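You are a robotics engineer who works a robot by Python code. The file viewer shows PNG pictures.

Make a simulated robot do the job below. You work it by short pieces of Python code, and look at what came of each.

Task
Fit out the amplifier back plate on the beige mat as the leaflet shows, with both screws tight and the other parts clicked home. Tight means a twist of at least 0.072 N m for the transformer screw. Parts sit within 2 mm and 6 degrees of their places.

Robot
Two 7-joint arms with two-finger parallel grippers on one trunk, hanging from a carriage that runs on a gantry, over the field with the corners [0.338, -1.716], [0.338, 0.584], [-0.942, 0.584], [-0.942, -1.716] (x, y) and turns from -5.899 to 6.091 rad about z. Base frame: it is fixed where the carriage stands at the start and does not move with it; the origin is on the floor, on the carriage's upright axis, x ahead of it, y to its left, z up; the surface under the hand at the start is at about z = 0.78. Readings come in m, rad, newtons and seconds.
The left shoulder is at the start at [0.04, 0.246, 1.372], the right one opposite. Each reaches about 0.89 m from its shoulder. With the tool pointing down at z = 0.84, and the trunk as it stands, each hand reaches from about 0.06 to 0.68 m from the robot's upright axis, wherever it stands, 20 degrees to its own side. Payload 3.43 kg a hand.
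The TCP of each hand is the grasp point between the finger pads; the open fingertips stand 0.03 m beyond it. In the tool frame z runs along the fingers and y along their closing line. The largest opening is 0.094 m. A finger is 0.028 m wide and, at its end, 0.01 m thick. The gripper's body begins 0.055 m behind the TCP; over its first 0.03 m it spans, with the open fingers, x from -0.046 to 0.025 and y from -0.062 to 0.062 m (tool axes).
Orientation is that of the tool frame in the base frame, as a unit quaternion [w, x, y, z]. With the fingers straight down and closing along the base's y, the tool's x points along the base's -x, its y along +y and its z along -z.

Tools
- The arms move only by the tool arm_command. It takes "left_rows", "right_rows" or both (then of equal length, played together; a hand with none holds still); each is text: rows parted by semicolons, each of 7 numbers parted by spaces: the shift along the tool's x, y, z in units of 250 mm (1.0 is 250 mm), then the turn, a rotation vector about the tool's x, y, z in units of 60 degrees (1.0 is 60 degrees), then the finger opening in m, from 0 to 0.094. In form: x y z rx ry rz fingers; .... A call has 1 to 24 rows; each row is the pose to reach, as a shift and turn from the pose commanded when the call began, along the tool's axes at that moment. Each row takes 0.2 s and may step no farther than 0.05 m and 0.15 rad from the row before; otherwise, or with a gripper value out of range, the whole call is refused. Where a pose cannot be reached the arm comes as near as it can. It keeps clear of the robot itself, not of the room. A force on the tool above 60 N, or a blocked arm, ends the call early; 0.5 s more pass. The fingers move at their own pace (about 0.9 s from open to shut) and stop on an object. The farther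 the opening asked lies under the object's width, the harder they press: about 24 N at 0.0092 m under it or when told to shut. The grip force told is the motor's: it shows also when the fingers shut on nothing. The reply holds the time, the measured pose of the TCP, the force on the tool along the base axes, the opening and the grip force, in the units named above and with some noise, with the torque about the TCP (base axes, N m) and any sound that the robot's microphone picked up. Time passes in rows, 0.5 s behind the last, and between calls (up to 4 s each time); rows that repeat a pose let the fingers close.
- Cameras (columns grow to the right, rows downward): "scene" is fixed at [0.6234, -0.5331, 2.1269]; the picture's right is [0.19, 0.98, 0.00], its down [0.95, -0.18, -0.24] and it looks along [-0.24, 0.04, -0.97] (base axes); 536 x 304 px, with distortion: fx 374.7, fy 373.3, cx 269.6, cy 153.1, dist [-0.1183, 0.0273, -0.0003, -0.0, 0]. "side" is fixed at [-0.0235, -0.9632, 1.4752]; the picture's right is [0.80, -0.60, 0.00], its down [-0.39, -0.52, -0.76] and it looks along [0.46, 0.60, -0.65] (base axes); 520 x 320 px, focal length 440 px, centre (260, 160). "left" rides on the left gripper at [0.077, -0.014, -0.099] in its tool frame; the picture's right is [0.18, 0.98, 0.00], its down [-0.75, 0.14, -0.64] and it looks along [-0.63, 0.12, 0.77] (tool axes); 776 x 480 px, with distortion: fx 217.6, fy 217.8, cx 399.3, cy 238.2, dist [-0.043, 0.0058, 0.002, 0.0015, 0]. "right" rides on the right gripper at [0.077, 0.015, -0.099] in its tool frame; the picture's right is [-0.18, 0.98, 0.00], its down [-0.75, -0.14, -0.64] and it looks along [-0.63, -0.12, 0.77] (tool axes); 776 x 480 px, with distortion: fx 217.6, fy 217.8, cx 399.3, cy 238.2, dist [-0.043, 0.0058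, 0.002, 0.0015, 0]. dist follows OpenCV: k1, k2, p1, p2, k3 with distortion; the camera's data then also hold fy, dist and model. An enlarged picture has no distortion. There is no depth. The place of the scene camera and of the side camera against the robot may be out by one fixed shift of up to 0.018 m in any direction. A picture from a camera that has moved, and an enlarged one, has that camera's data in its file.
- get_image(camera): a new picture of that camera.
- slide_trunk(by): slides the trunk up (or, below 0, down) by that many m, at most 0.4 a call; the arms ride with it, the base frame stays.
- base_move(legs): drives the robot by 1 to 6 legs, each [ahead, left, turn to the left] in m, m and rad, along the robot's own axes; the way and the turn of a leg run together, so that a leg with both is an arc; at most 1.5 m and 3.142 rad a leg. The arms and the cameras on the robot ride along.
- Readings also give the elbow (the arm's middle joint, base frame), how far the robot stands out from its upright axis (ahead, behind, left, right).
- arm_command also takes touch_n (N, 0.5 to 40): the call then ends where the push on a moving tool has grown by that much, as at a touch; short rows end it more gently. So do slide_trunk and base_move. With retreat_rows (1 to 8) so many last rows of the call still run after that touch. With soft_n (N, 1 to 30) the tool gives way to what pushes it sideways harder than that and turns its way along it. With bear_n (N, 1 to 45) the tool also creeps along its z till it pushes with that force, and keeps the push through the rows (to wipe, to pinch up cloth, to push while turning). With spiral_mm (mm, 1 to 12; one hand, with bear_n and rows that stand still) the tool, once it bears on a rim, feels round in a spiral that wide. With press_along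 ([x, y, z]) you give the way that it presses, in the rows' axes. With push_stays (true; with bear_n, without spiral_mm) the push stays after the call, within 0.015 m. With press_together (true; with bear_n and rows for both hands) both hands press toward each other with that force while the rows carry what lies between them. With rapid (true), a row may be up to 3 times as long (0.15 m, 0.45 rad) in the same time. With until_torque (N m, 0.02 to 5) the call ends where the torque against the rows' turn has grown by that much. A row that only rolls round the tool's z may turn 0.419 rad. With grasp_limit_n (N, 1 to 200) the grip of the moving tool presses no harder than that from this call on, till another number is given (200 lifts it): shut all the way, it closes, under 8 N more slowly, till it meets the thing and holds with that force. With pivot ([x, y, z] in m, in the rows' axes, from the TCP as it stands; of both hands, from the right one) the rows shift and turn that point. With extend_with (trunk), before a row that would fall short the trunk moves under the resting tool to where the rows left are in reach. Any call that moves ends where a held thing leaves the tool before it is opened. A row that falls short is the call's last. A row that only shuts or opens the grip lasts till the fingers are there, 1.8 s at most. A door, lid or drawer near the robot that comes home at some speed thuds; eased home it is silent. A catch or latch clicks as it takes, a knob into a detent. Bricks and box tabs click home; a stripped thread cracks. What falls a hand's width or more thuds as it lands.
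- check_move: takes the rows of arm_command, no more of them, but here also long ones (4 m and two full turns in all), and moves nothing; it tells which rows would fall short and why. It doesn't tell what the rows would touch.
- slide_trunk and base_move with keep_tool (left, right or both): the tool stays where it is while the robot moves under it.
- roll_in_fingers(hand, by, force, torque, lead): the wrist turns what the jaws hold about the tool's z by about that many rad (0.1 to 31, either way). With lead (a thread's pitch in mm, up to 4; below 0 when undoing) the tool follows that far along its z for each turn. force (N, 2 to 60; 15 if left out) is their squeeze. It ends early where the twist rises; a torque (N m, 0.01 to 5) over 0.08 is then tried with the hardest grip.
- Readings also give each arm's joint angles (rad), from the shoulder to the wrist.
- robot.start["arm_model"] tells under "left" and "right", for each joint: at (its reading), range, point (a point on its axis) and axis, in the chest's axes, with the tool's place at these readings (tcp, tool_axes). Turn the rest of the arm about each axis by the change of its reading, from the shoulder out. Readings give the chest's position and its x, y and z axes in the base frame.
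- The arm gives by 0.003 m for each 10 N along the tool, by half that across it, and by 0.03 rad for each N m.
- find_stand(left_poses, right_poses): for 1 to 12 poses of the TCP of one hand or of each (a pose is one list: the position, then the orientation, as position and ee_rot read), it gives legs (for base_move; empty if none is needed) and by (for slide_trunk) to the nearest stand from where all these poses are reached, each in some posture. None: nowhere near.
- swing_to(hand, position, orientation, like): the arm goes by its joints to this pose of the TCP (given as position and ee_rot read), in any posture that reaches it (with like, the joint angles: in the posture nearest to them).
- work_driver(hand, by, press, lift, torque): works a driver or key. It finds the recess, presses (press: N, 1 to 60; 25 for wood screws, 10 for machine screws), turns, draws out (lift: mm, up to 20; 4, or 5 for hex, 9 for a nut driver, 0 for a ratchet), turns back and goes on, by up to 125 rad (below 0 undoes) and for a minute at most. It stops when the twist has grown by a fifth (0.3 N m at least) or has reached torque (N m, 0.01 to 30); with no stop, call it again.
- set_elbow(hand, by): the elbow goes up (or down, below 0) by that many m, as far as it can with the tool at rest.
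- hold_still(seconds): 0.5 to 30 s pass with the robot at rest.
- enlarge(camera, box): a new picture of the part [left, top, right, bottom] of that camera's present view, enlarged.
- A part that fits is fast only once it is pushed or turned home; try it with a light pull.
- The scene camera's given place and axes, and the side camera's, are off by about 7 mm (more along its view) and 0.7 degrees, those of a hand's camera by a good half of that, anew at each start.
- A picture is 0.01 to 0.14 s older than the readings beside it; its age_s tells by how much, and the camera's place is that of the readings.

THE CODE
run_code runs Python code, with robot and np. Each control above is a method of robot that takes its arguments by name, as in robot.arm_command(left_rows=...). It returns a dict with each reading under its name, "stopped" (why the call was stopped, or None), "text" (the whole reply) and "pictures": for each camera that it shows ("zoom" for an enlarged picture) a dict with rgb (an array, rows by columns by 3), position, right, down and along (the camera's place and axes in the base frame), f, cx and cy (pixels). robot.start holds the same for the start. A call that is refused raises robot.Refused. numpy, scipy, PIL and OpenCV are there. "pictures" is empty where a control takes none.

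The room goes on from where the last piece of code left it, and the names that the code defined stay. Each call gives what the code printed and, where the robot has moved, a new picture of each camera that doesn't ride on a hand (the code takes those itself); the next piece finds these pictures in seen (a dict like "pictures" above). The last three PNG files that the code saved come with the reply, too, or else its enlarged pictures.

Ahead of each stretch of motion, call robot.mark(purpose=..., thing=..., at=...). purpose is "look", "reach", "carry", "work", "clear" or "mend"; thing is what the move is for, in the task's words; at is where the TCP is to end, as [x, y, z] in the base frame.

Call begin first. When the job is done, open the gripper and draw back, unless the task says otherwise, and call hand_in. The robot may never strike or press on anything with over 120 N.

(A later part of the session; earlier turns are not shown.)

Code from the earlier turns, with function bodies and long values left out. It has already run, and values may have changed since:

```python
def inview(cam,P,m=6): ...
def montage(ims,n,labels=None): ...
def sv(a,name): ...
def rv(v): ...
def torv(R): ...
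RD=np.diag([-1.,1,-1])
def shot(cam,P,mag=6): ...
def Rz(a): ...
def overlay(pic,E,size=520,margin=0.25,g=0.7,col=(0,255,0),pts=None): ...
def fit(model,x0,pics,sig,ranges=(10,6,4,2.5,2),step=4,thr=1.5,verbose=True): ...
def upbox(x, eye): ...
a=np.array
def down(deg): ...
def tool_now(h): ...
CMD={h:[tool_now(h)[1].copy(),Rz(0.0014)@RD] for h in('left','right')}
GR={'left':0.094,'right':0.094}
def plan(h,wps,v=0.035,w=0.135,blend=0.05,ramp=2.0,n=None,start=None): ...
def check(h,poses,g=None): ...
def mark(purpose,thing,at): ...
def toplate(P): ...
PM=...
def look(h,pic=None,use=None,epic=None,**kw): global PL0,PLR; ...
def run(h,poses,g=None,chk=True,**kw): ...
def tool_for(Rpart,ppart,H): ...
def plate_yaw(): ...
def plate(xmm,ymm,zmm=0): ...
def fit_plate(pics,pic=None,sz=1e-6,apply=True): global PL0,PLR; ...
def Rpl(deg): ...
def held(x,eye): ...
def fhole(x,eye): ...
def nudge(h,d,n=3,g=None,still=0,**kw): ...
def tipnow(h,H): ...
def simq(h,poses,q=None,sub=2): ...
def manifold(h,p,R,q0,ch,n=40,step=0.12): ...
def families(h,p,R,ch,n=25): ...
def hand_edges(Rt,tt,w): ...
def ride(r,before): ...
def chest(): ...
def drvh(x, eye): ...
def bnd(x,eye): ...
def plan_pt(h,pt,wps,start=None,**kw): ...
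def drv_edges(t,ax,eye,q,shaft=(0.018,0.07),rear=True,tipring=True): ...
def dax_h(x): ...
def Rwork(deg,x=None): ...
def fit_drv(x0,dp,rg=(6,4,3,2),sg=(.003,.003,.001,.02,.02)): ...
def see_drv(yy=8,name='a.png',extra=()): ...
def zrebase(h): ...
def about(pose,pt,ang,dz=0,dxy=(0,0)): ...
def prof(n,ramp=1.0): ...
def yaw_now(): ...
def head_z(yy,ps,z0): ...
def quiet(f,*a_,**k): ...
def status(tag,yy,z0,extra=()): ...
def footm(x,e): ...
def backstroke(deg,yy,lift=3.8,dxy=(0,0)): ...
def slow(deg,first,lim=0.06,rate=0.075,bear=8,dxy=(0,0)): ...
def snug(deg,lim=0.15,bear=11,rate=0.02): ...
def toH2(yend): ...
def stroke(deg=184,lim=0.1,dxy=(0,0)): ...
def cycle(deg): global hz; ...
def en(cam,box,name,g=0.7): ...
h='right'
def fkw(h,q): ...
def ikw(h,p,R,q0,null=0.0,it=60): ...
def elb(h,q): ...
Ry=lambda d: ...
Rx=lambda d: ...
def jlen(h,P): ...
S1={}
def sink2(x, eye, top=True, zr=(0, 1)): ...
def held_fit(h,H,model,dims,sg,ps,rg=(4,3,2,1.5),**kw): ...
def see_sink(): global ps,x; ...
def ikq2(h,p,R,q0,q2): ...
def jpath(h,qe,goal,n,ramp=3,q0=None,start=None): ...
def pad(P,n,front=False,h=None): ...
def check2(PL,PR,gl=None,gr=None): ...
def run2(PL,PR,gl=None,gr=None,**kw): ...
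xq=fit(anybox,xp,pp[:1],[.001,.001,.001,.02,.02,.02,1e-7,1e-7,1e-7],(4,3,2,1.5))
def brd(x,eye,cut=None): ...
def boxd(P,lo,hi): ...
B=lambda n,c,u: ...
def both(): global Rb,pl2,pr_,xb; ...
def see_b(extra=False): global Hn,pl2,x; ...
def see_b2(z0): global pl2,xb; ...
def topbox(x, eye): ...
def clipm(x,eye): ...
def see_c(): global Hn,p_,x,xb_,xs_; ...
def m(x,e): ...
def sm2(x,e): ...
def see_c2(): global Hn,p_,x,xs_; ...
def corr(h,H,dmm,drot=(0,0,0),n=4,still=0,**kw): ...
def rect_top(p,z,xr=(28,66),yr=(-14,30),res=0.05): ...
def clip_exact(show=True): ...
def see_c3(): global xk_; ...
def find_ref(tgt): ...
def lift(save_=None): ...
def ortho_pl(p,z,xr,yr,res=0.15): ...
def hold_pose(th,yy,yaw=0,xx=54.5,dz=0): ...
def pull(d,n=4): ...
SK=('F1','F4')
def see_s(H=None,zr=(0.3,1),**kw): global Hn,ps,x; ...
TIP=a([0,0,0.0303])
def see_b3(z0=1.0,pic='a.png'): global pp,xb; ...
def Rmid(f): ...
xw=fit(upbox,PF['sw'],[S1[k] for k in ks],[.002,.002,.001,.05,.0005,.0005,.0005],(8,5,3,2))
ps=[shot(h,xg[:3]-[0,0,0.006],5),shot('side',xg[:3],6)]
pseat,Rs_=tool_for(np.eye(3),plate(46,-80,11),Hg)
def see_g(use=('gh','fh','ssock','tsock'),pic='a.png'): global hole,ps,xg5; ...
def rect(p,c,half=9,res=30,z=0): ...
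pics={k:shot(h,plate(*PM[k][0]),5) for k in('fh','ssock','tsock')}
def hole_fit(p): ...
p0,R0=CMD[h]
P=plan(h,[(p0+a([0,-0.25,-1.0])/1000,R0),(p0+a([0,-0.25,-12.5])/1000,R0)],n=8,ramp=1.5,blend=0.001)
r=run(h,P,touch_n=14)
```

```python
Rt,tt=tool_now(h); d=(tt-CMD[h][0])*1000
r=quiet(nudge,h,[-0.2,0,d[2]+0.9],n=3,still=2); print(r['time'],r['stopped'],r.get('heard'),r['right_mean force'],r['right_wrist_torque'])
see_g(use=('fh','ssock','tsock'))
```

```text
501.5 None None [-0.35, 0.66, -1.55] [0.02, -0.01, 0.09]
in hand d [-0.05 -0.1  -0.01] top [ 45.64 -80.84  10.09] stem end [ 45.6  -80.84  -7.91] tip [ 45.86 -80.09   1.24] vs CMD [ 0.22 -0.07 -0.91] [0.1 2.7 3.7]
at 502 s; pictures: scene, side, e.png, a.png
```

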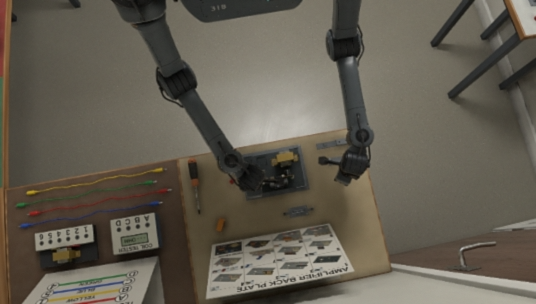

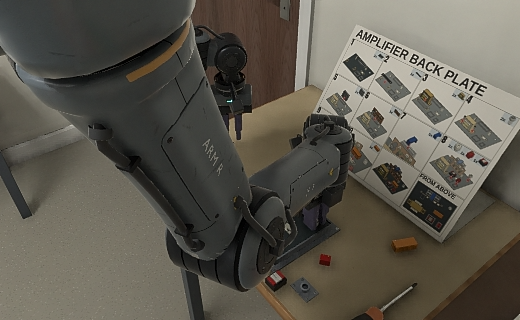

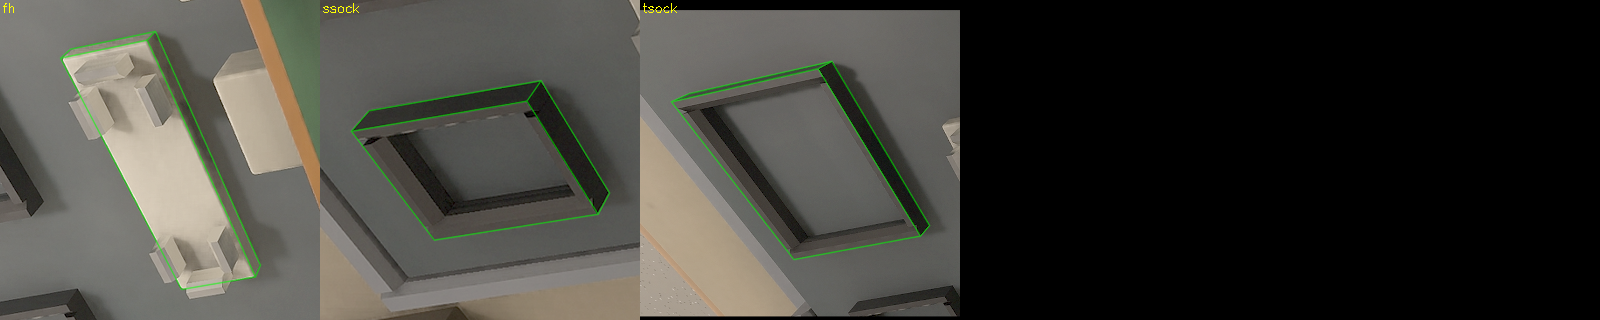

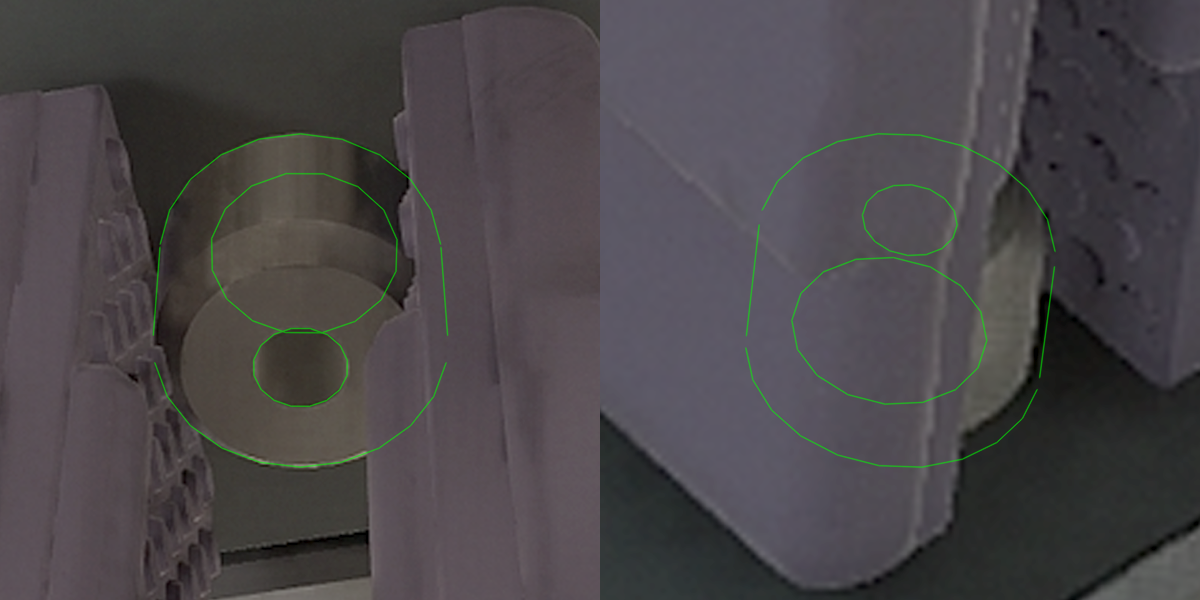

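```python
p0,R0=CMD[h]
mark('clear','grommet',p0+[0,0,0.02])
r=quiet(run,h,[(p0,R0)],0.024); print(r['time'],r['right_grip_width'],r['right_wrist_force'],r.get('heard'))
Rw=down(np.degrees(xw[3])-90); pw=a([xw[0],xw[1],xw[2]-0.007])-Rw@TIP
mark('reach','switch',pw)
P=plan(h,[(p0+[0,-0.002,0.022],R0),(pw+[0,0,0.034],Rz(-0.05)@Rw),(pw+[0,0,0.012],Rw)],v=0.022,w=0.14,blend=0.015)
print(len(P),[np.round(toplate(p+R@TIP),1).tolist() for p,R in P])
r=run(h,P,0.024)
v=look(h,pic='e.png',skip=SK)
ps=[shot(h,xw[:3]-[0,0,0.006],5),shot('side',xw[:3],6)]
SW=[0.014,0.020,0.014]
xw2=fit(upbox,np.r_[xw[:4],SW],ps[:1],[.002,.002,.0002,.03]+[1e-7]*3,(10,6,3,2,1.5))
Rt,tt=tool_now(h); t=tt+Rt@TIP; print('tip',np.round(t,4),'part in tool',np.round(Rt.T@(xw2[:3]-t)*1000,2))
sv(montage([overlay(p,upbox(xw2,p.t),600,0.7) for p in ps],2),'a.png')
```

```text
502.3 0.0235 [-0.2, -0.4, -0.2] None
9 [[45.7, -80.5, 7.1], [44.2, -84.3, 20.8], [38.0, -95.8, 24.5], [29.9, -110.4, 24.8], [21.8, -125.0, 25.1], [13.6, -139.6, 25.4], [7.4, -150.8, 22.6], [5.8, -153.7, 8.7], [5.8, -153.7, 3.7]]
stopped: None | time: 504.5 | right_position: [0.3728, -0.6319, 0.8302] | right_ee_rot: [-0.002, 0.435, 0.9, 0.002] | right_wrist_force: [-0.5, 0.2, -0.9] | right_wrist_torque: [-0.01, -0.02, 0.02] | right_grip_width: 0.0235 | right_grip_force: 0.0 | right_joint angles: [0.099, 0.171, -0.382, 1.323, -0.75, -1.278, 1.998] | right_elbow: [0.0805, -0.779, 1.1297] | right joints allow a turn about the tool's z of: [2.443, -6.283] | chest position: [-0.0194, -0.488, 1.4639]
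right {'G1': [-0.49, -0.25], 'G2': [-0.5, -0.18], 'G3': [-0.41, -0.17], 'G4': [-0.46, -0.27]}
pnp d [ 0.04 -0.17  0.26  0.51 -0.52 -0.32] sd [0.88 0.88 0.77 0.07 0.15 0.23] res {'G1': 0.1, 'G2': 0.3, 'G3': 0.6, 'G4': 0.3}
tool [ 0.3734 -0.633   0.8298] plate [   6.76 -151.97   34.48] rot vs down [ 0.0034  0.0018 -0.9006] | vs CMD [0.98 1.74 0.44] [3.7 0.1 3.5]
fit [ 0.3727 -0.6349  0.7937  0.6643  0.014   0.02    0.014 ] med 0.22 n 160
tip [ 0.3734 -0.6329  0.7995] part in tool [-1.12 -1.84  5.78]
at 505 s; pictures: scene, side, e.png, a.png
```

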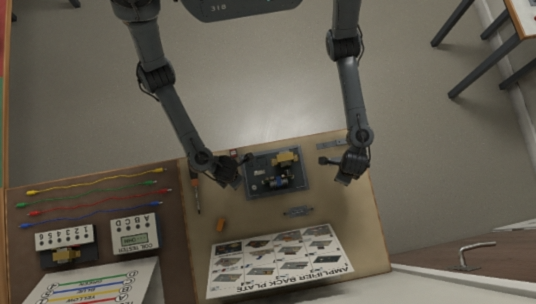

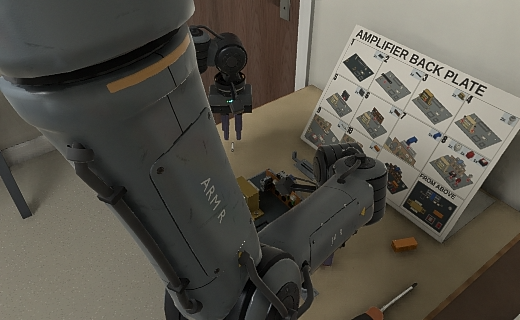

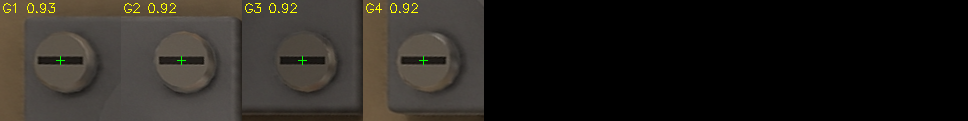

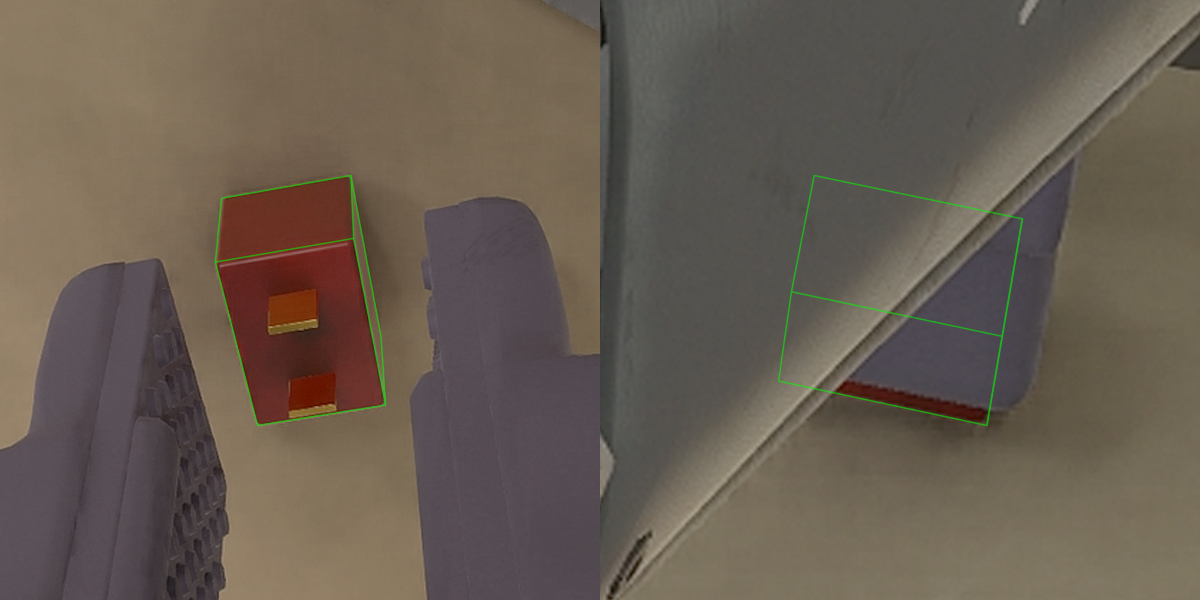

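```python
P=plan(h,[(CMD[h][0]+a([0,-0.8,-12.7])/1000,Rz(-0.002)@CMD[h][1])],n=4,ramp=1.3)
r=quiet(run,h,P+[P[-1]],[0.024]*4+[0.0]); print(r['time'],r['stopped'],r['right_grip_width'],r['right_grip_force'],r['right_wrist_force'])
v=look(h,skip=SK)
ps=[shot(h,xw[:3]-[0,0,0.006],5)]
xw3=fit(topbox,np.r_[xw2[:2],0.7937,torv(Rz(xw2[3])),SW],ps[:1],[.002,.002,.0002,.004,.004,.03]+[1e-7]*3,(6,3,2,1.5))
Rt,tt=tool_now(h); t=tt+Rt@TIP; print('tip',np.round(t,4),'part in tool',np.round(Rt.T@(xw3[:3]-t)*1000,2))
Hw=(Rt.T@rv(xw3[3:6]),Rt.T@(xw3[:3]-tt)); print(Hw)
sv(montage([overlay(p,topbox(xw3,p.t),600,0.5) for p in ps],1),'a.png')
Pk=a([0.2705,-0.6143,0.79])
if inview(h,Pk,-15): S1['term','right']=shot(h,Pk,5); print('term kept')
```

```text
506.3 None 0.0132 24.2 [0.0, 0.1, -0.3]
right {'G1': [-1.77, -0.19], 'G2': [-1.74, -0.01], 'G3': [-1.57, -0.01], 'G4': [-1.66, -0.22]}
pnp d [ 0.13 -0.27  0.47  1.21 -0.04 -0.76] sd [0.88 0.9  0.8  0.07 0.15 0.22] res {'G1': 0.4, 'G2': 0.2, 'G3': 0.9, 'G4': 0.4}
tool [ 0.3719 -0.6353  0.8166] plate [   5.25 -154.28   21.32] rot vs down [ 0.0011  0.0025 -0.9038] | vs CMD [-0.53  0.23 -0.03] [2.  1.7 2.3]
fit [ 0.3723 -0.6355  0.7937  0.009   0.0037  0.6755  0.014   0.02    0.014 ] med 0.5 n 114
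tip [ 0.3719 -0.6353  0.7863] part in tool [-0.47  0.16 -7.34]
(array([[ 0.0086,  0.9999, -0.0069],
       [ 1.    , -0.0086,  0.0004],
       [ 0.0004, -0.0069, -1.    ]]), array([-0.0005,  0.0002,  0.023 ]))
term kept
at 506 s; pictures: scene, side, a.png
```

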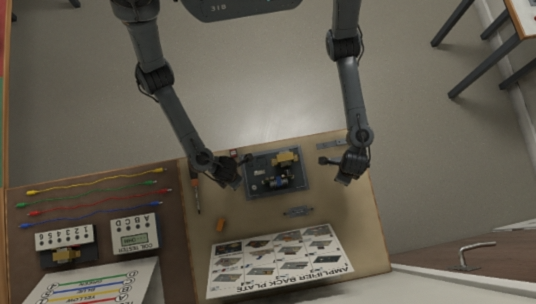

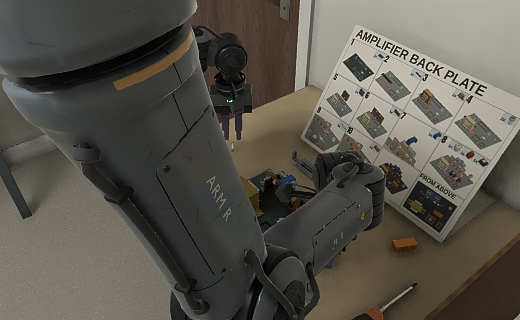

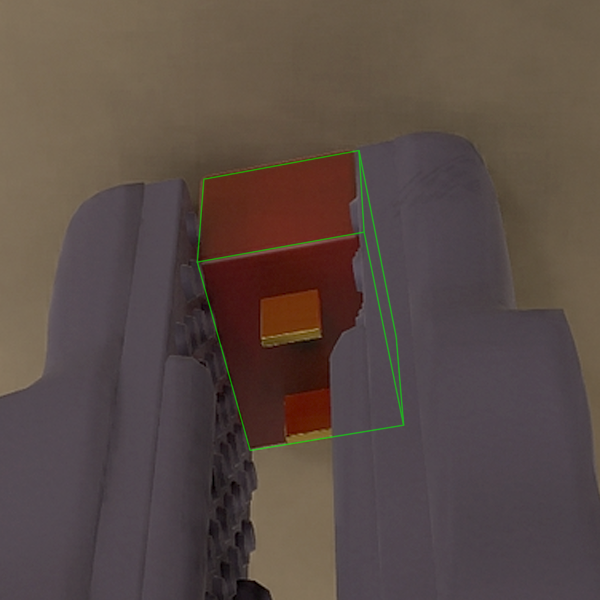

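```python
def heldbox(x,eye):  # top centre, rotvec, dims; only edges that the fingers do not hide from the hand camera
    R=rv(x[3:6]); Rt=tool_now(h)[0] if heldbox.Rt is None else heldbox.Rt
    ix=int(np.argmax(abs(R.T@Rt[:,0]))); iy=1-ix
    ex=R[:,ix]*np.sign(R[:,ix]@Rt[:,0])*x[6+ix]/2; ey=R[:,iy]*np.sign(R[:,iy]@Rt[:,1])*x[6+iy]/2; ez=-R[:,2]*x[8]; c=a(x[:3])
    f=lambda i,j,k: c+i*ex+j*ey+k*ez
    E=[(f(1,-.85,1),f(1,.75,1)),(f(1,-1,.15),f(1,-1,.9)),(f(-1,-.8,0),f(-1,heldbox.back,0))]
    if heldbox.both: E+=[(f(1,1,.15),f(1,1,.9))]
    return E
heldbox.Rt=None; heldbox.back=-0.55; heldbox.both=False
heldbox.Rt=Rt
Rp=Rz(np.arctan2(Rt[1,1],Rt[0,1]))
xw3=fit(heldbox,np.r_[xw3[:2],0.7937,torv(Rp),SW],ps[:1],[.002,.002,.0001,.001,.001,.001]+[1e-7]*3,(4,3,2,1.5),step=2)
Hw=(Rt.T@rv(xw3[3:6]),Rt.T@(xw3[:3]-tt)); print(Hw)
im0=overlay(ps[0],heldbox(xw3,0),600,0.5)
pseat,Rs_=tool_for(Rpl(90),plate(-44,-80,14),Hw); print(np.round(torv(Rs_@RD.T),4))
mark('carry','switch',pseat)
p0,R0=CMD[h]
P=plan(h,[(p0+[-0.002,0.003,0.040],Rz(0.1)@R0),(pseat+[0.002,-0.003,0.028],Rz(-0.05)@Rs_),(pseat+[0,0,0.0125],Rs_)],v=0.022,w=0.14,blend=0.018,ramp=2.5)
print(len(P),[np.round(toplate(p+R@Hw[1])-[0,0,14],1).tolist() for p,R in P])
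r=run(h,P)
def see_box(H,D,key,use,pic='a.png',tgt=None):
    global xq,ps
    v=quiet(look,h,use=use,skip=SK,epic='e.png'); Rt,tt=tool_now(h); heldbox.Rt=Rt; c=tt+Rt@H[1]
    ps=[shot(h,c-[0,0,0.012],4),shot('side',c-[0,0,0.012],6)]
    xq,Hn=held_fit(h,H,heldbox,D,[.001,.001,.00005,.001,.001,.001],ps[:1],(3,2,1.5),step=2,verbose=False)
    Rq=rv(xq[3:6]); yw=np.arctan2(Rq[1,0],Rq[0,0])-plate_yaw(); k=round(yw/(np.pi/2))
    print('bottom',np.round(toplate(xq[:3]-Rq[:,2]*D[2]),2),'rot',np.round(torv(Rq@Rpl(90*k).T)*1000,1),'tip',np.round(tipnow(h,TIP),2),'vs CMD',np.round((tt-CMD[h][0])*1000,2),np.round(torv(Rt@CMD[h][1].T)*1000,1))
    sv(montage([overlay(p,topbox(xq,p.t)+PM[key][1](p.t),600,0.3) for p in ps],2),pic)
see_box(Hw,SW,'ssock',('fh','tsock','post1'))
sv(im0,'b.png')
```

```text
fit [ 0.3721 -0.6354  0.7937 -0.      0.0001  0.6671  0.014   0.02    0.014 ] med 0.21 n 64
(array([[ 0.0001,  1.    ,  0.0026],
       [ 1.    , -0.0001,  0.    ],
       [ 0.    ,  0.0026, -1.    ]]), array([-0.0002,  0.0001,  0.0229]))
[0.     0.0026 0.0025]
11 [[5.8, -154.3, -11.5], [5.2, -153.4, 0.6], [2.4, -149.1, 18.9], [-3.3, -140.6, 24.6], [-11.0, -129.1, 25.6], [-18.9, -117.4, 26.2], [-26.7, -105.7, 26.8], [-34.4, -94.3, 27.3], [-39.8, -86.2, 25.8], [-43.5, -80.8, 16.5], [-44.0, -80.0, 12.5]]
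stopped: None | time: 508.9 | right_position: [0.3236, -0.5586, 0.8452] | right_ee_rot: [-0.002, -0.001, 1.0, 0.001] | right_wrist_force: [0.1, 0.0, -0.1] | right_wrist_torque: [0.02, -0.01, 0.0] | right_grip_width: 0.0132 | right_grip_force: 23.8 | right_joint angles: [0.178, 0.204, -0.686, 1.379, -1.012, -1.248, 1.651] | right_elbow: [0.1005, -0.7844, 1.1394] | right joints allow a turn about the tool's z of: [3.316, -6.109] | chest position: [-0.0194, -0.488, 1.4644]
in hand [-0.06  0.12 22.94] d [ 0.17 -0.03 -0.  ] [ 0.1  0.  -0.1] | plate [-42.72 -77.4   26.14]
bottom [-42.73 -77.37  12.14] rot [ 1.7  0.9 -0.4] tip [-42.8  -77.5   18.78] vs CMD [ 1.46  2.6  -0.36] [ 1.8  0.9 -0.5]
at 509 s; pictures: scene, side, e.png, a.png, b.png
```

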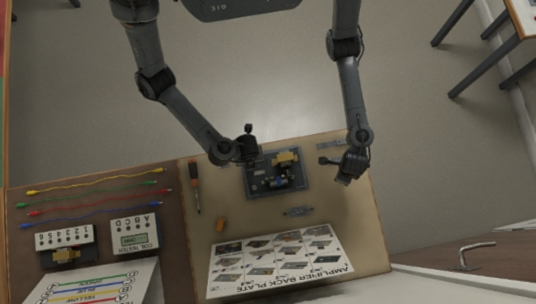

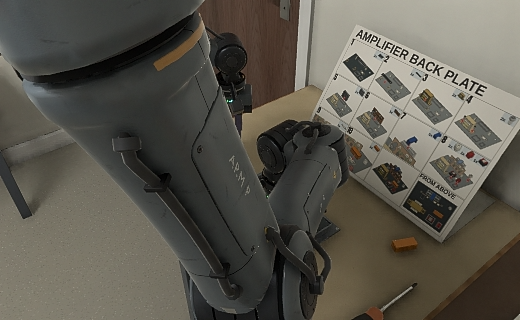

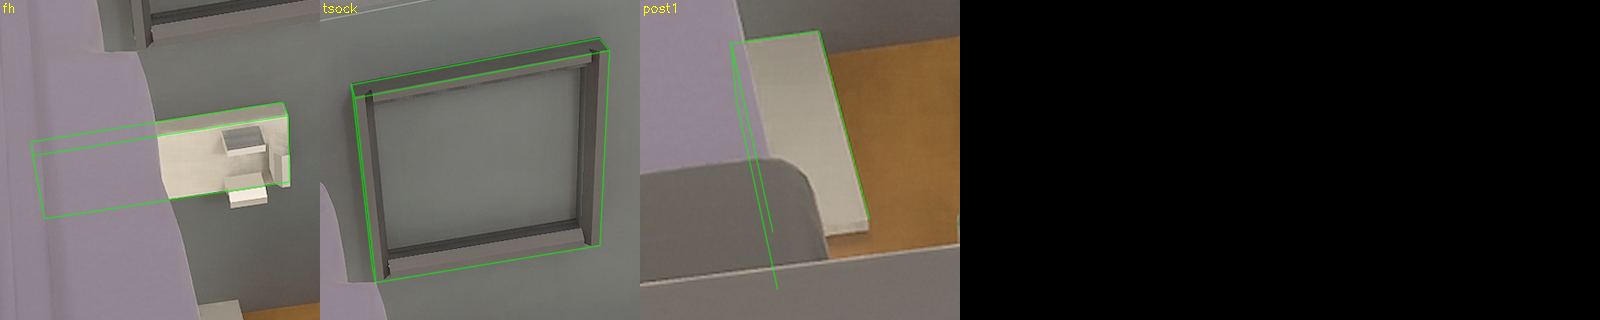

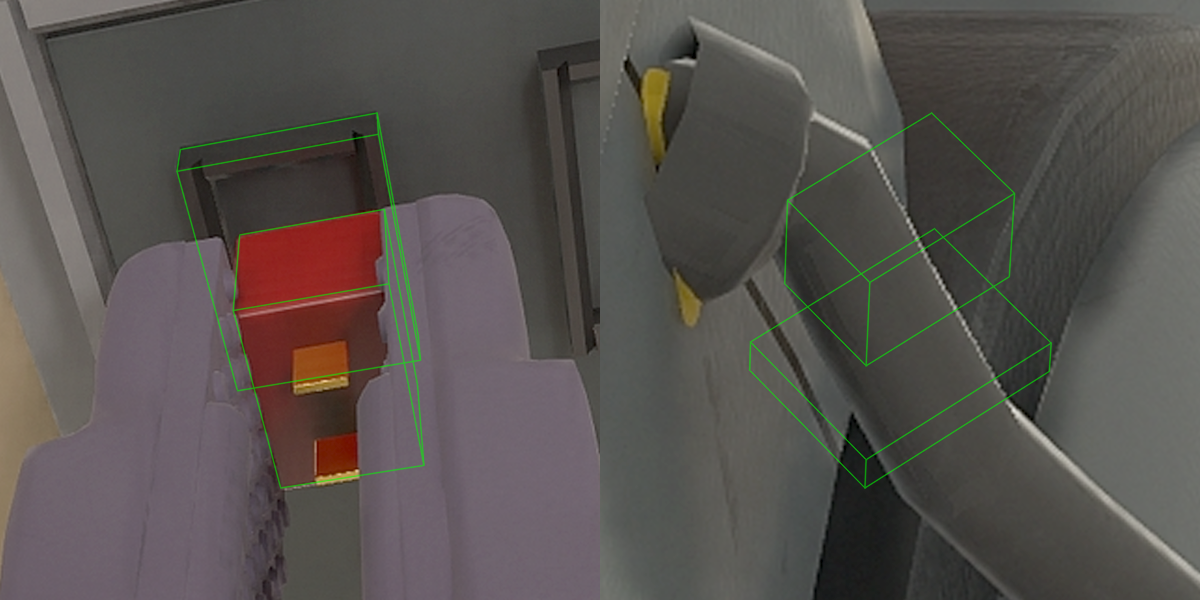

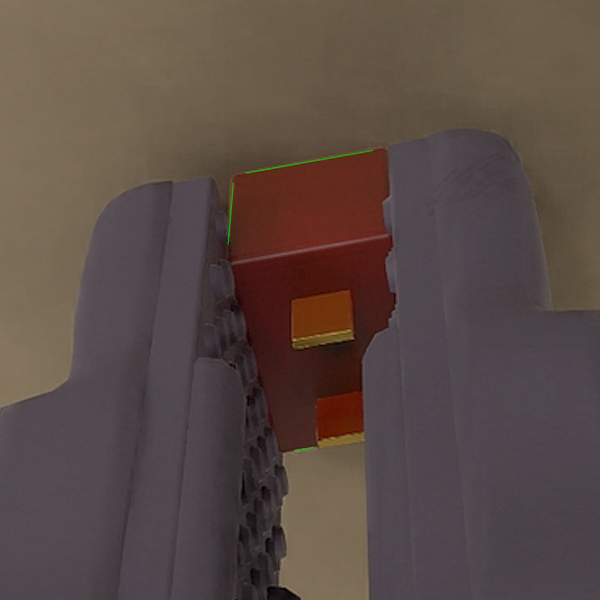

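```python
r=quiet(nudge,h,[-0.2,-0.85,-5.9],n=3); print(r['stopped'],r['right_wrist_force'])
see_box(Hw,SW,'ssock',('tsock',))
```

```text
None [-0.9, -0.8, 0.4]
in hand [-0.05 -0.07 22.94] d [ 0.17 -0.22 -0.  ] [ 0.   0.  -0.1] | plate [-43.53 -79.29  20.98]
bottom [-43.55 -79.27   6.98] rot [ 1.4  1.1 -1.9] tip [-43.61 -79.21  13.62] vs CMD [0.86 1.75 0.38] [ 1.5  1.1 -2. ]
at 510 s; pictures: scene, side, e.png, a.png
```

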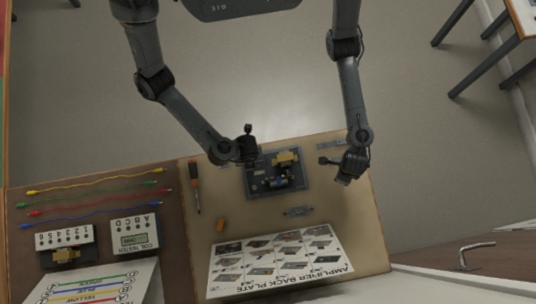

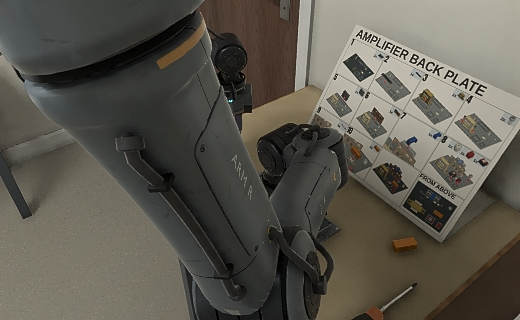

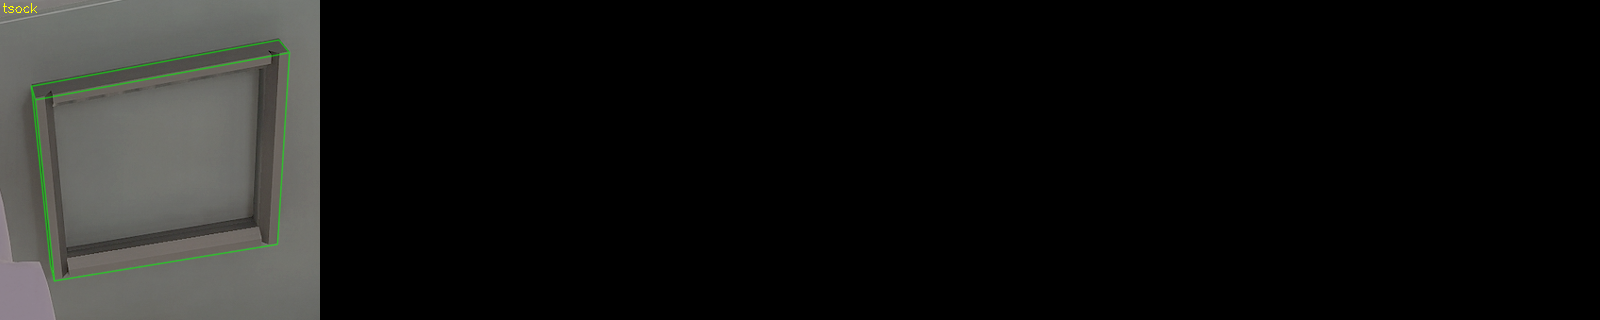

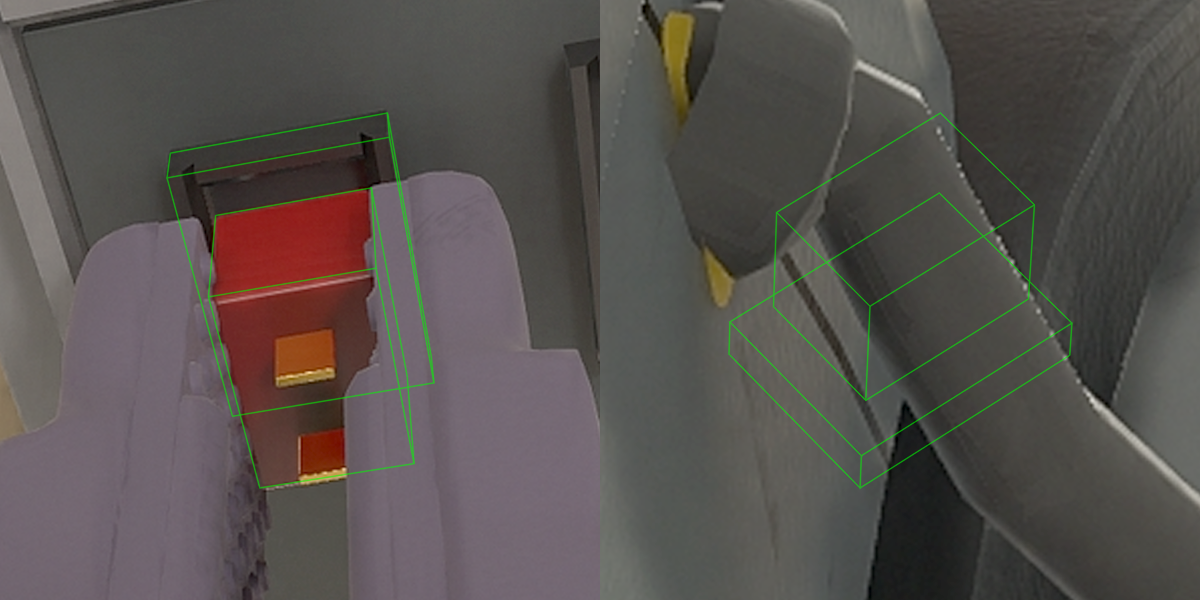

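```python
mark('work','switch',pseat)
p0,R0=CMD[h]
P=plan(h,[(p0+a([-0.3,-0.55,-1.5])/1000,R0),(p0+a([-0.3,-0.55,-10.8])/1000,R0)],n=7,ramp=1.5,blend=0.001)
r=run(h,P,touch_n=15)
see_box(Hw,SW,'ssock',('tsock',))
```

```text
stopped: stopped in row 7 (right hand): the force on the tool changed by as much as was asked; the commanded pose now lies on the row's line, as far along as the tool got | time: 512.0 | right_position: [0.3214, -0.5604, 0.8324] | right_ee_rot: [-0.002, 0.0, 1.0, 0.001] | right_wrist_force: [-1.0, 0.8, 0.6] | right_wrist_torque: [0.03, 0.04, 0.0] | right_grip_width: 0.0132 | right_grip_force: 24.0 | right_joint angles: [0.188, 0.222, -0.728, 1.354, -0.951, -1.208, 1.623] | right_elbow: [0.1059, -0.7906, 1.1358] | right joints allow a turn about the tool's z of: [3.316, -5.934] | chest position: [-0.0194, -0.488, 1.4643] | heard: snap | stopped in row 7 (right hand): the force on the tool changed by as much as was asked; the commanded pose now lies on the row's line, as far along as the tool got
in hand [-1.17 -0.21 22.94] d [-0.94 -0.36 -0.  ] [ 0. -0. -0.] | plate [-43.18 -80.13  14.35]
bottom [-43.18 -80.1    0.35] rot [ 2.5  0.1 -1.4] tip [-44.37 -79.9    6.99] vs CMD [0.38 1.58 4.55] [ 2.5  0.1 -1.4]
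at 512 s; pictures: scene, side, e.png, a.png
```

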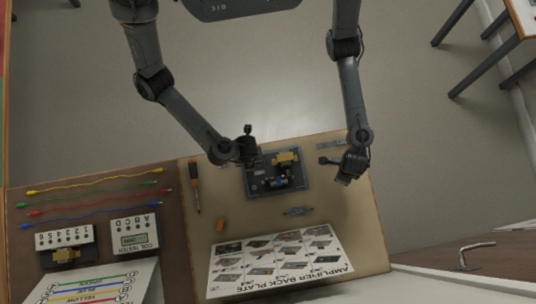

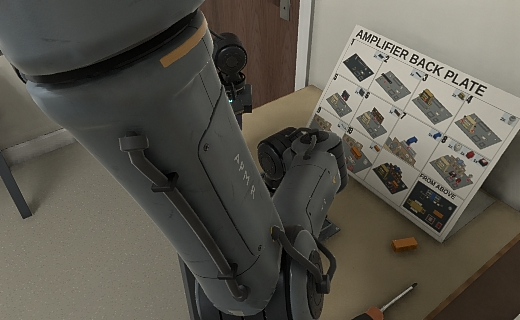

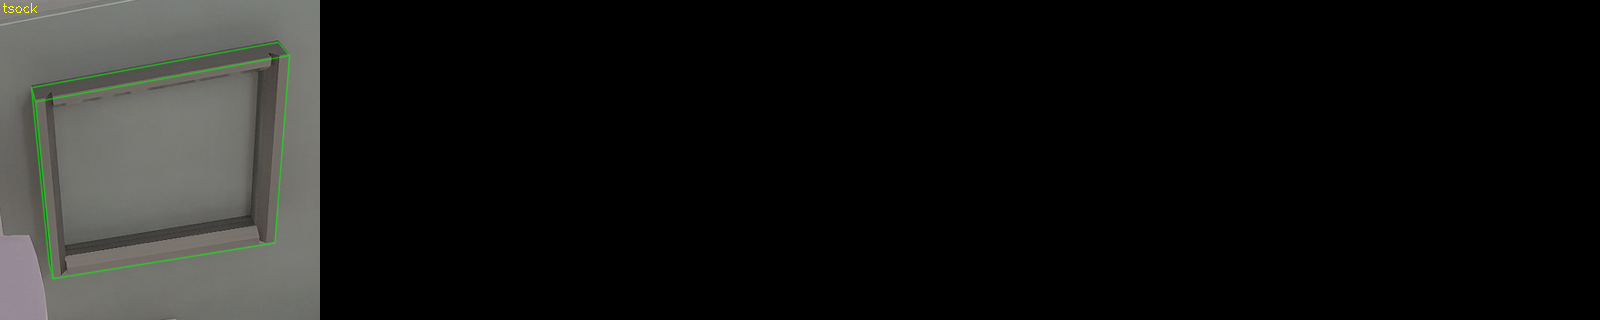

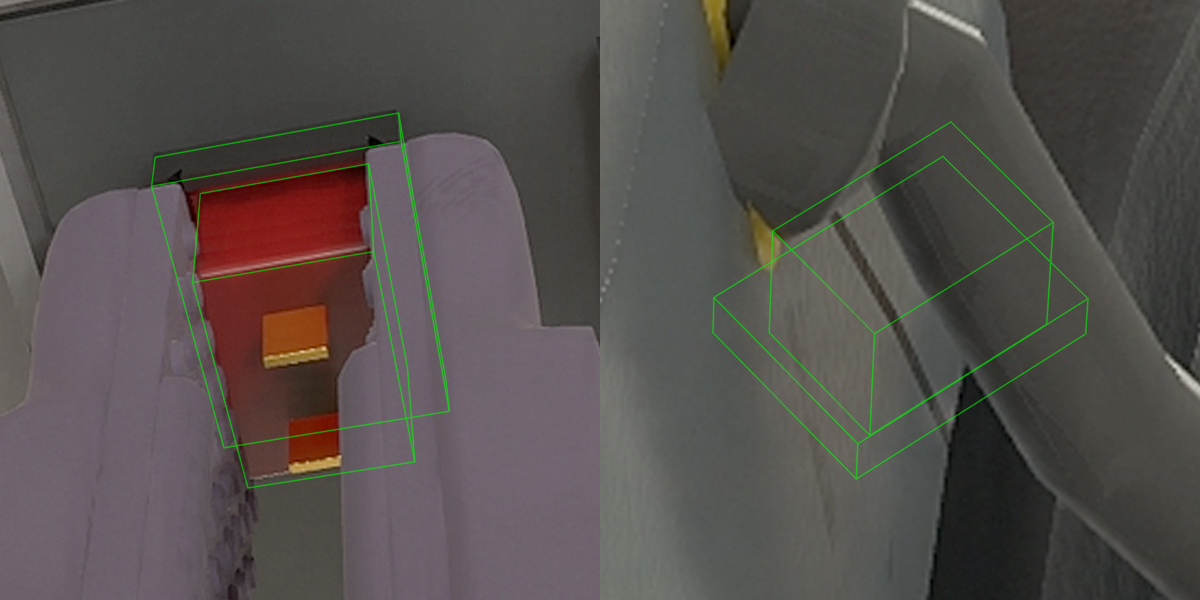

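```python
zrebase(h); z0=tool_now(h)[1][2]
r=quiet(nudge,h,[0,0,1.2],n=2,still=2); print(r['time'],r['stopped'],r.get('heard'),r['right_mean force'],r['right_wrist_torque'])
v=quiet(look,h,use=('tsock',),skip=SK); print('rose',round((tool_now(h)[1][2]-z0)*1000,2))
if inview(h,Pk,-15): S1['term','right2']=shot(h,Pk,5)
ks=[k for k in S1 if k[0]=='term' and k[1] in('side2','right','right2')]
xt=fit(upbox,a([0.2705,-0.6143,0.7935,0.03,0.030,0.026,0.014]),[S1[k] for k in ks],[.002,.002,.0005,.05,.0003,.0003,.0003],(6,4,3,2))
sv(montage([overlay(S1[k],upbox(xt,S1[k].t),560,0.5) for k in ks],3),'a.png')
print(np.round(toplate(xt[:3]),1))
```

```text
512.9 None None [-0.02, -0.68, -4.57] [0.02, -0.02, 0.0]
rose 0.42
fit [ 0.2707 -0.614   0.7937  0.0328  0.0297  0.0255  0.0144] med 0.4 n 856
[ -95.9 -132.7   -1.6]
at 513 s; pictures: scene, side, a.png
```

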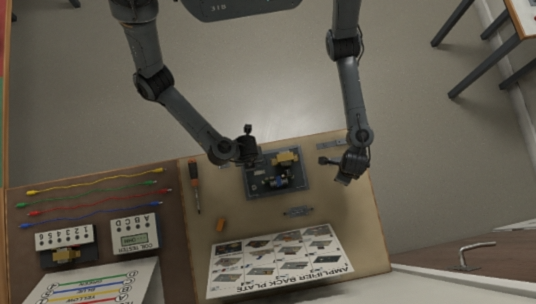

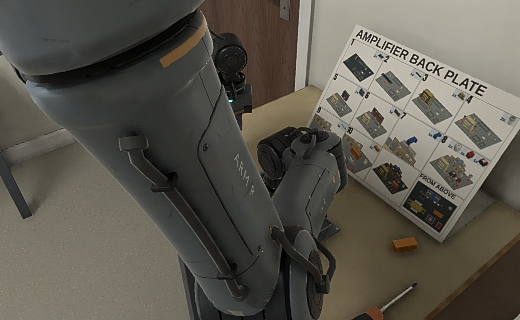

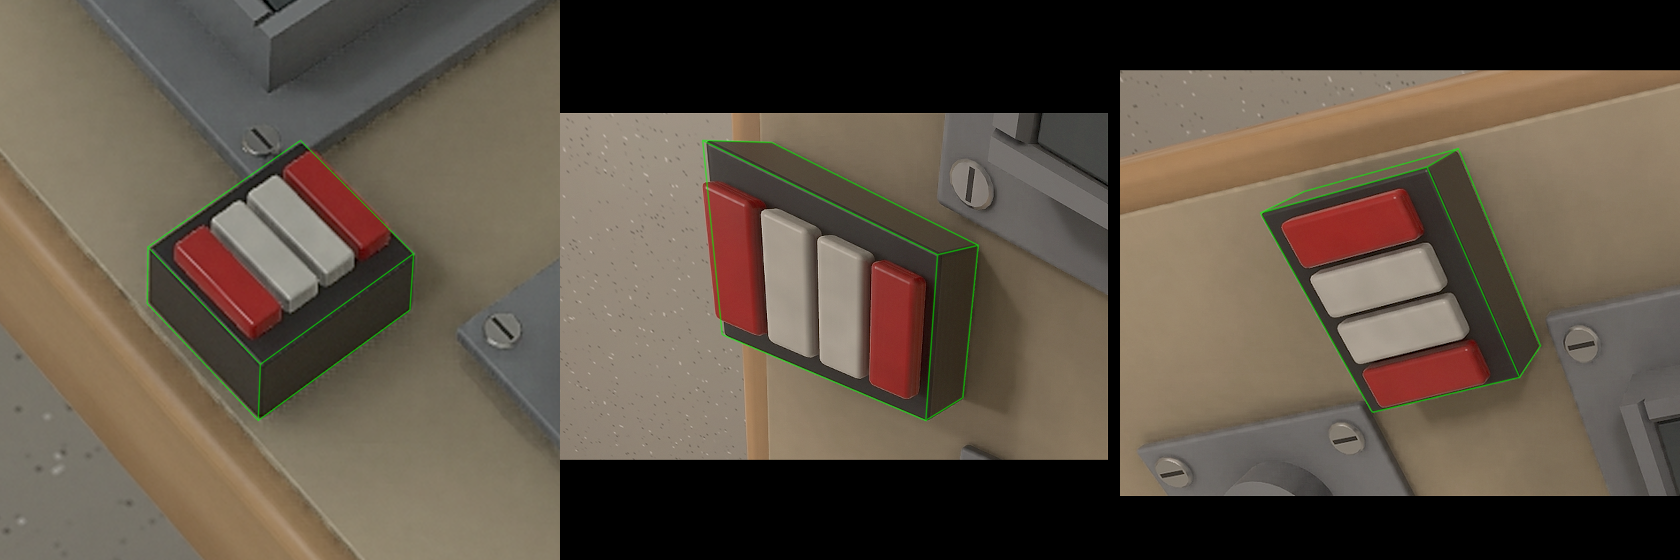

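```python
p0,R0=CMD[h]
mark('clear','switch',p0+[0,0,0.02])
q=(p0+a([0,0,-0.9])/1000,R0)
r=quiet(run,h,[q,q],[GR[h],0.023]); print(r['time'],r['right_grip_width'],r['right_wrist_force'],r.get('heard'))
TD=[0.030,0.026,0.014]
Rw=down(np.degrees(xt[3])); pw=a([xt[0]-0.0003,xt[1]-0.001,0.7936-0.0065])-Rw@TIP
mark('reach','terminal block',pw)
p0,R0=CMD[h]
P=plan(h,[(p0+[-0.001,-0.001,0.025],R0),(pw+[0,0,0.032],Rw),(pw+[0,0,0.0125],Rw)],v=0.02,w=0.14,blend=0.012)
print(len(P),[np.round(toplate(p+R@TIP),1).tolist() for p,R in P])
r=run(h,P,[0.023]*2+[0.035]*(len(P)-2))
v=look(h,pic='e.png',skip=SK,use=('tsock',))
ps=[shot(h,xt[:3]-[0,0,0.006],4),shot('side',xt[:3],6)]
xt2=fit(upbox,np.r_[xt[:4],TD],ps[:1],[.002,.002,.0002,.03]+[1e-7]*3,(8,5,3,2,1.5))
Rt,tt=tool_now(h); t=tt+Rt@TIP; print('tip',np.round(t,4),'part - tip',np.round((xt2[:3]-t)*1000,2))
sv(montage([overlay(p,upbox(xt2,p.t),600,0.5) for p in ps],2),'a.png')
```

```text
513.9 0.0228 [-0.4, -0.1, -0.3] None
8 [[-44.9, -81.7, 11.4], [-45.9, -82.7, 24.8], [-56.9, -93.8, 30.1], [-69.5, -106.6, 28.0], [-82.1, -119.4, 26.0], [-94.2, -131.6, 21.6], [-96.2, -133.7, 8.8], [-96.2, -133.7, 4.3]]
stopped: None | time: 515.9 | right_position: [0.2711, -0.6154, 0.8316] | right_ee_rot: [0.0, -0.015, 1.0, 0.002] | right_wrist_force: [-0.3, -1.0, -0.5] | right_wrist_torque: [0.02, -0.01, 0.0] | right_grip_width: 0.0351 | right_grip_force: 0.1 | right_joint angles: [0.038, 0.382, -0.695, 1.557, -0.953, -1.176, 1.607] | right_elbow: [0.0564, -0.8416, 1.1424] | right joints allow a turn about the tool's z of: [3.491, -5.934] | chest position: [-0.0194, -0.488, 1.4644]
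right {'F2': [-1.2, -1.63], 'G3': [-1.36, -0.94]}
pnp d [1.23 0.08 1.47 0.92 0.23 0.11] sd [0.54 0.87 0.62 0.13 0.05 0.13] res {'F2': 2.1, 'G3': 2.7}
tool [ 0.2716 -0.6157  0.8316] plate [ -95.02 -134.37   36.23] rot vs down [0.0036 0.0013 0.0302] | vs CMD [ 1.18 -0.68  1.65] [ 3.6  1.3 -2.6]
fit [ 0.2714 -0.6144  0.7935  0.0319  0.03    0.026   0.014 ] med 0.47 n 230
tip [ 0.2716 -0.6156  0.8013] part - tip [-0.18  1.18 -7.71]
at 516 s; pictures: scene, side, e.png, a.png
```

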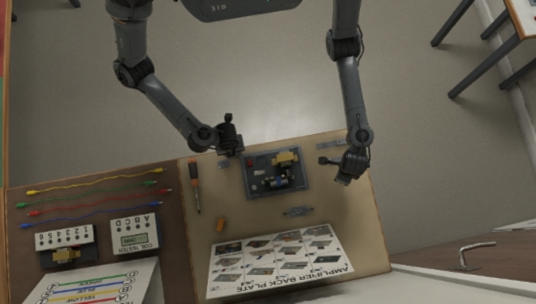

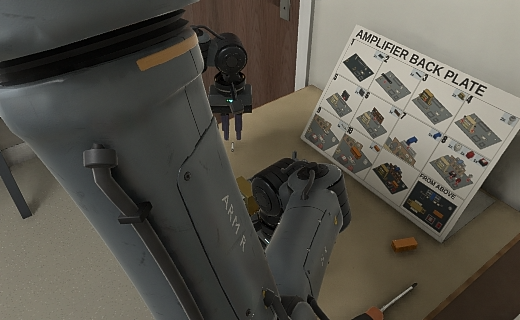

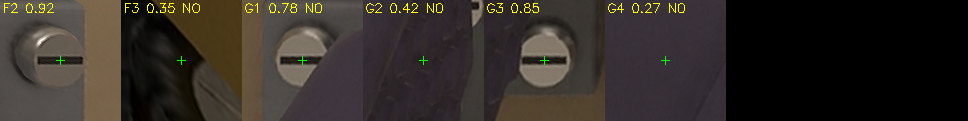

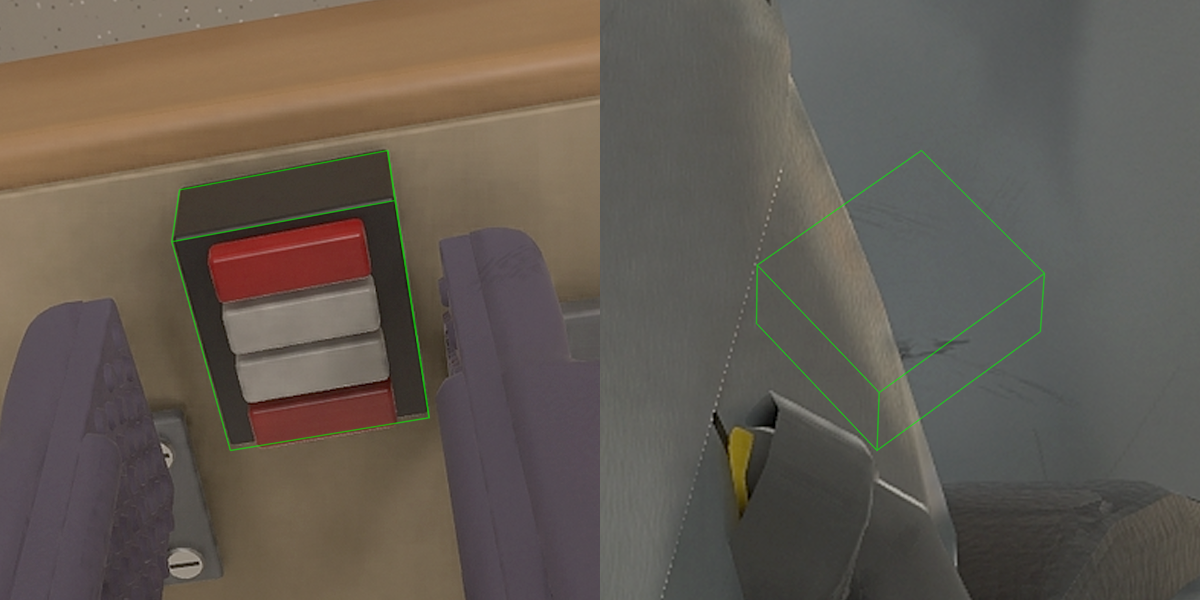

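```python
P=plan(h,[(CMD[h][0]+a([0.3,0.0,-13.0])/1000,CMD[h][1])],n=4,ramp=1.3)
r=quiet(run,h,P+[P[-1]],[0.035]*4+[0.0]); print(r['time'],r['stopped'],r['right_grip_width'],r['right_grip_force'],r['right_wrist_force'])
v=look(h,skip=SK,use=('tsock',))
ps=[shot(h,xt[:3]-[0,0,0.006],4)]
Rt,tt=tool_now(h); t=tt+Rt@TIP; heldbox.Rt=Rt; heldbox.both=True; heldbox.back=-0.72
Rp=Rz(np.arctan2(Rt[1,1],Rt[0,1])-np.pi/2)
xt3=fit(heldbox,np.r_[xt2[:2],0.7935,torv(Rp),TD],ps[:1],[.002,.002,.0001,.001,.001,.001]+[1e-7]*3,(8,5,3,2,1.5),step=2)
print('tip',np.round(t,4),'part in tool',np.round(Rt.T@(xt3[:3]-t)*1000,2))
Ht=(Rt.T@rv(xt3[3:6]),Rt.T@(xt3[:3]-tt)); print(Ht)
sv(montage([overlay(p,topbox(xt3,p.t),700,0.3) for p in ps],1),'a.png')
pseat,Rs_=tool_for(Rpl(90),plate(-44,-36,14),Ht); print(np.round(torv(Rs_@RD.T),4))
p0,R0=CMD[h]
P=plan(h,[(p0+[0.001,0.002,0.042],Rz(0.12)@R0),(p0+[0.018,0.03,0.056],Rz(0.55)@R0),(pseat+[-0.002,-0.003,0.034],Rz(-0.08)@Rs_),(pseat+[0,0,0.0125],Rs_)],v=0.022,w=0.143,blend=0.018,ramp=2.5)
print(len(P),[np.round(toplate(p+R@Ht[1])-[0,0,14],1).tolist() for p,R in P]); print(check(h,P))
```

```text
518.2 None 0.025 24.4 [-1.6, -0.6, 0.4]
right {'F2': [0.29, 0.53], 'G1': [-0.62, 0.46]}
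pnp d [ 0.33 -0.29  2.61  0.7   0.26 -0.28] sd [0.4  0.89 0.55 0.08 0.05 0.09] res {'F2': 3.9, 'G1': 1.5}
tool [ 0.2705 -0.6157  0.8186] plate [ -96.15 -134.36   23.27] rot vs down [0.0053 0.0011 0.0313] | vs CMD [-0.26 -0.67  1.69] [ 5.3  1.2 -1.6]
fit [ 0.2713 -0.6156  0.7935  0.0001 -0.      0.0312  0.03    0.026   0.014 ] med 0.01 n 88
tip [ 0.2704 -0.6155  0.7883] part in tool [-0.88 -0.07 -5.19]
(array([[-1.    , -0.0001,  0.001 ],
       [-0.0001,  1.    ,  0.0052],
       [-0.001 ,  0.0052, -1.    ]]), array([-0.0009, -0.0001,  0.0251]))
[0.0033 0.0049 1.5735]
15 [[-94.9, -133.5, -13.2], [-94.6, -132.9, -0.4], [-92.7, -129.6, 19.4], [-88.8, -123.0, 27.9], [-83.7, -114.4, 32.9], [-78.3, -104.9, 36.0], [-73.3, -95.4, 37.4], [-68.5, -85.7, 37.2], [-63.7, -75.8, 36.6], [-59.0, -66.0, 35.9], [-54.2, -56.1, 35.2], [-50.0, -47.4, 33.8], [-46.2, -39.7, 28.9], [-44.4, -36.6, 16.7], [-44.0, -36.0, 12.5]]
every row is in reach
at 518 s; pictures: scene, side, a.png
```

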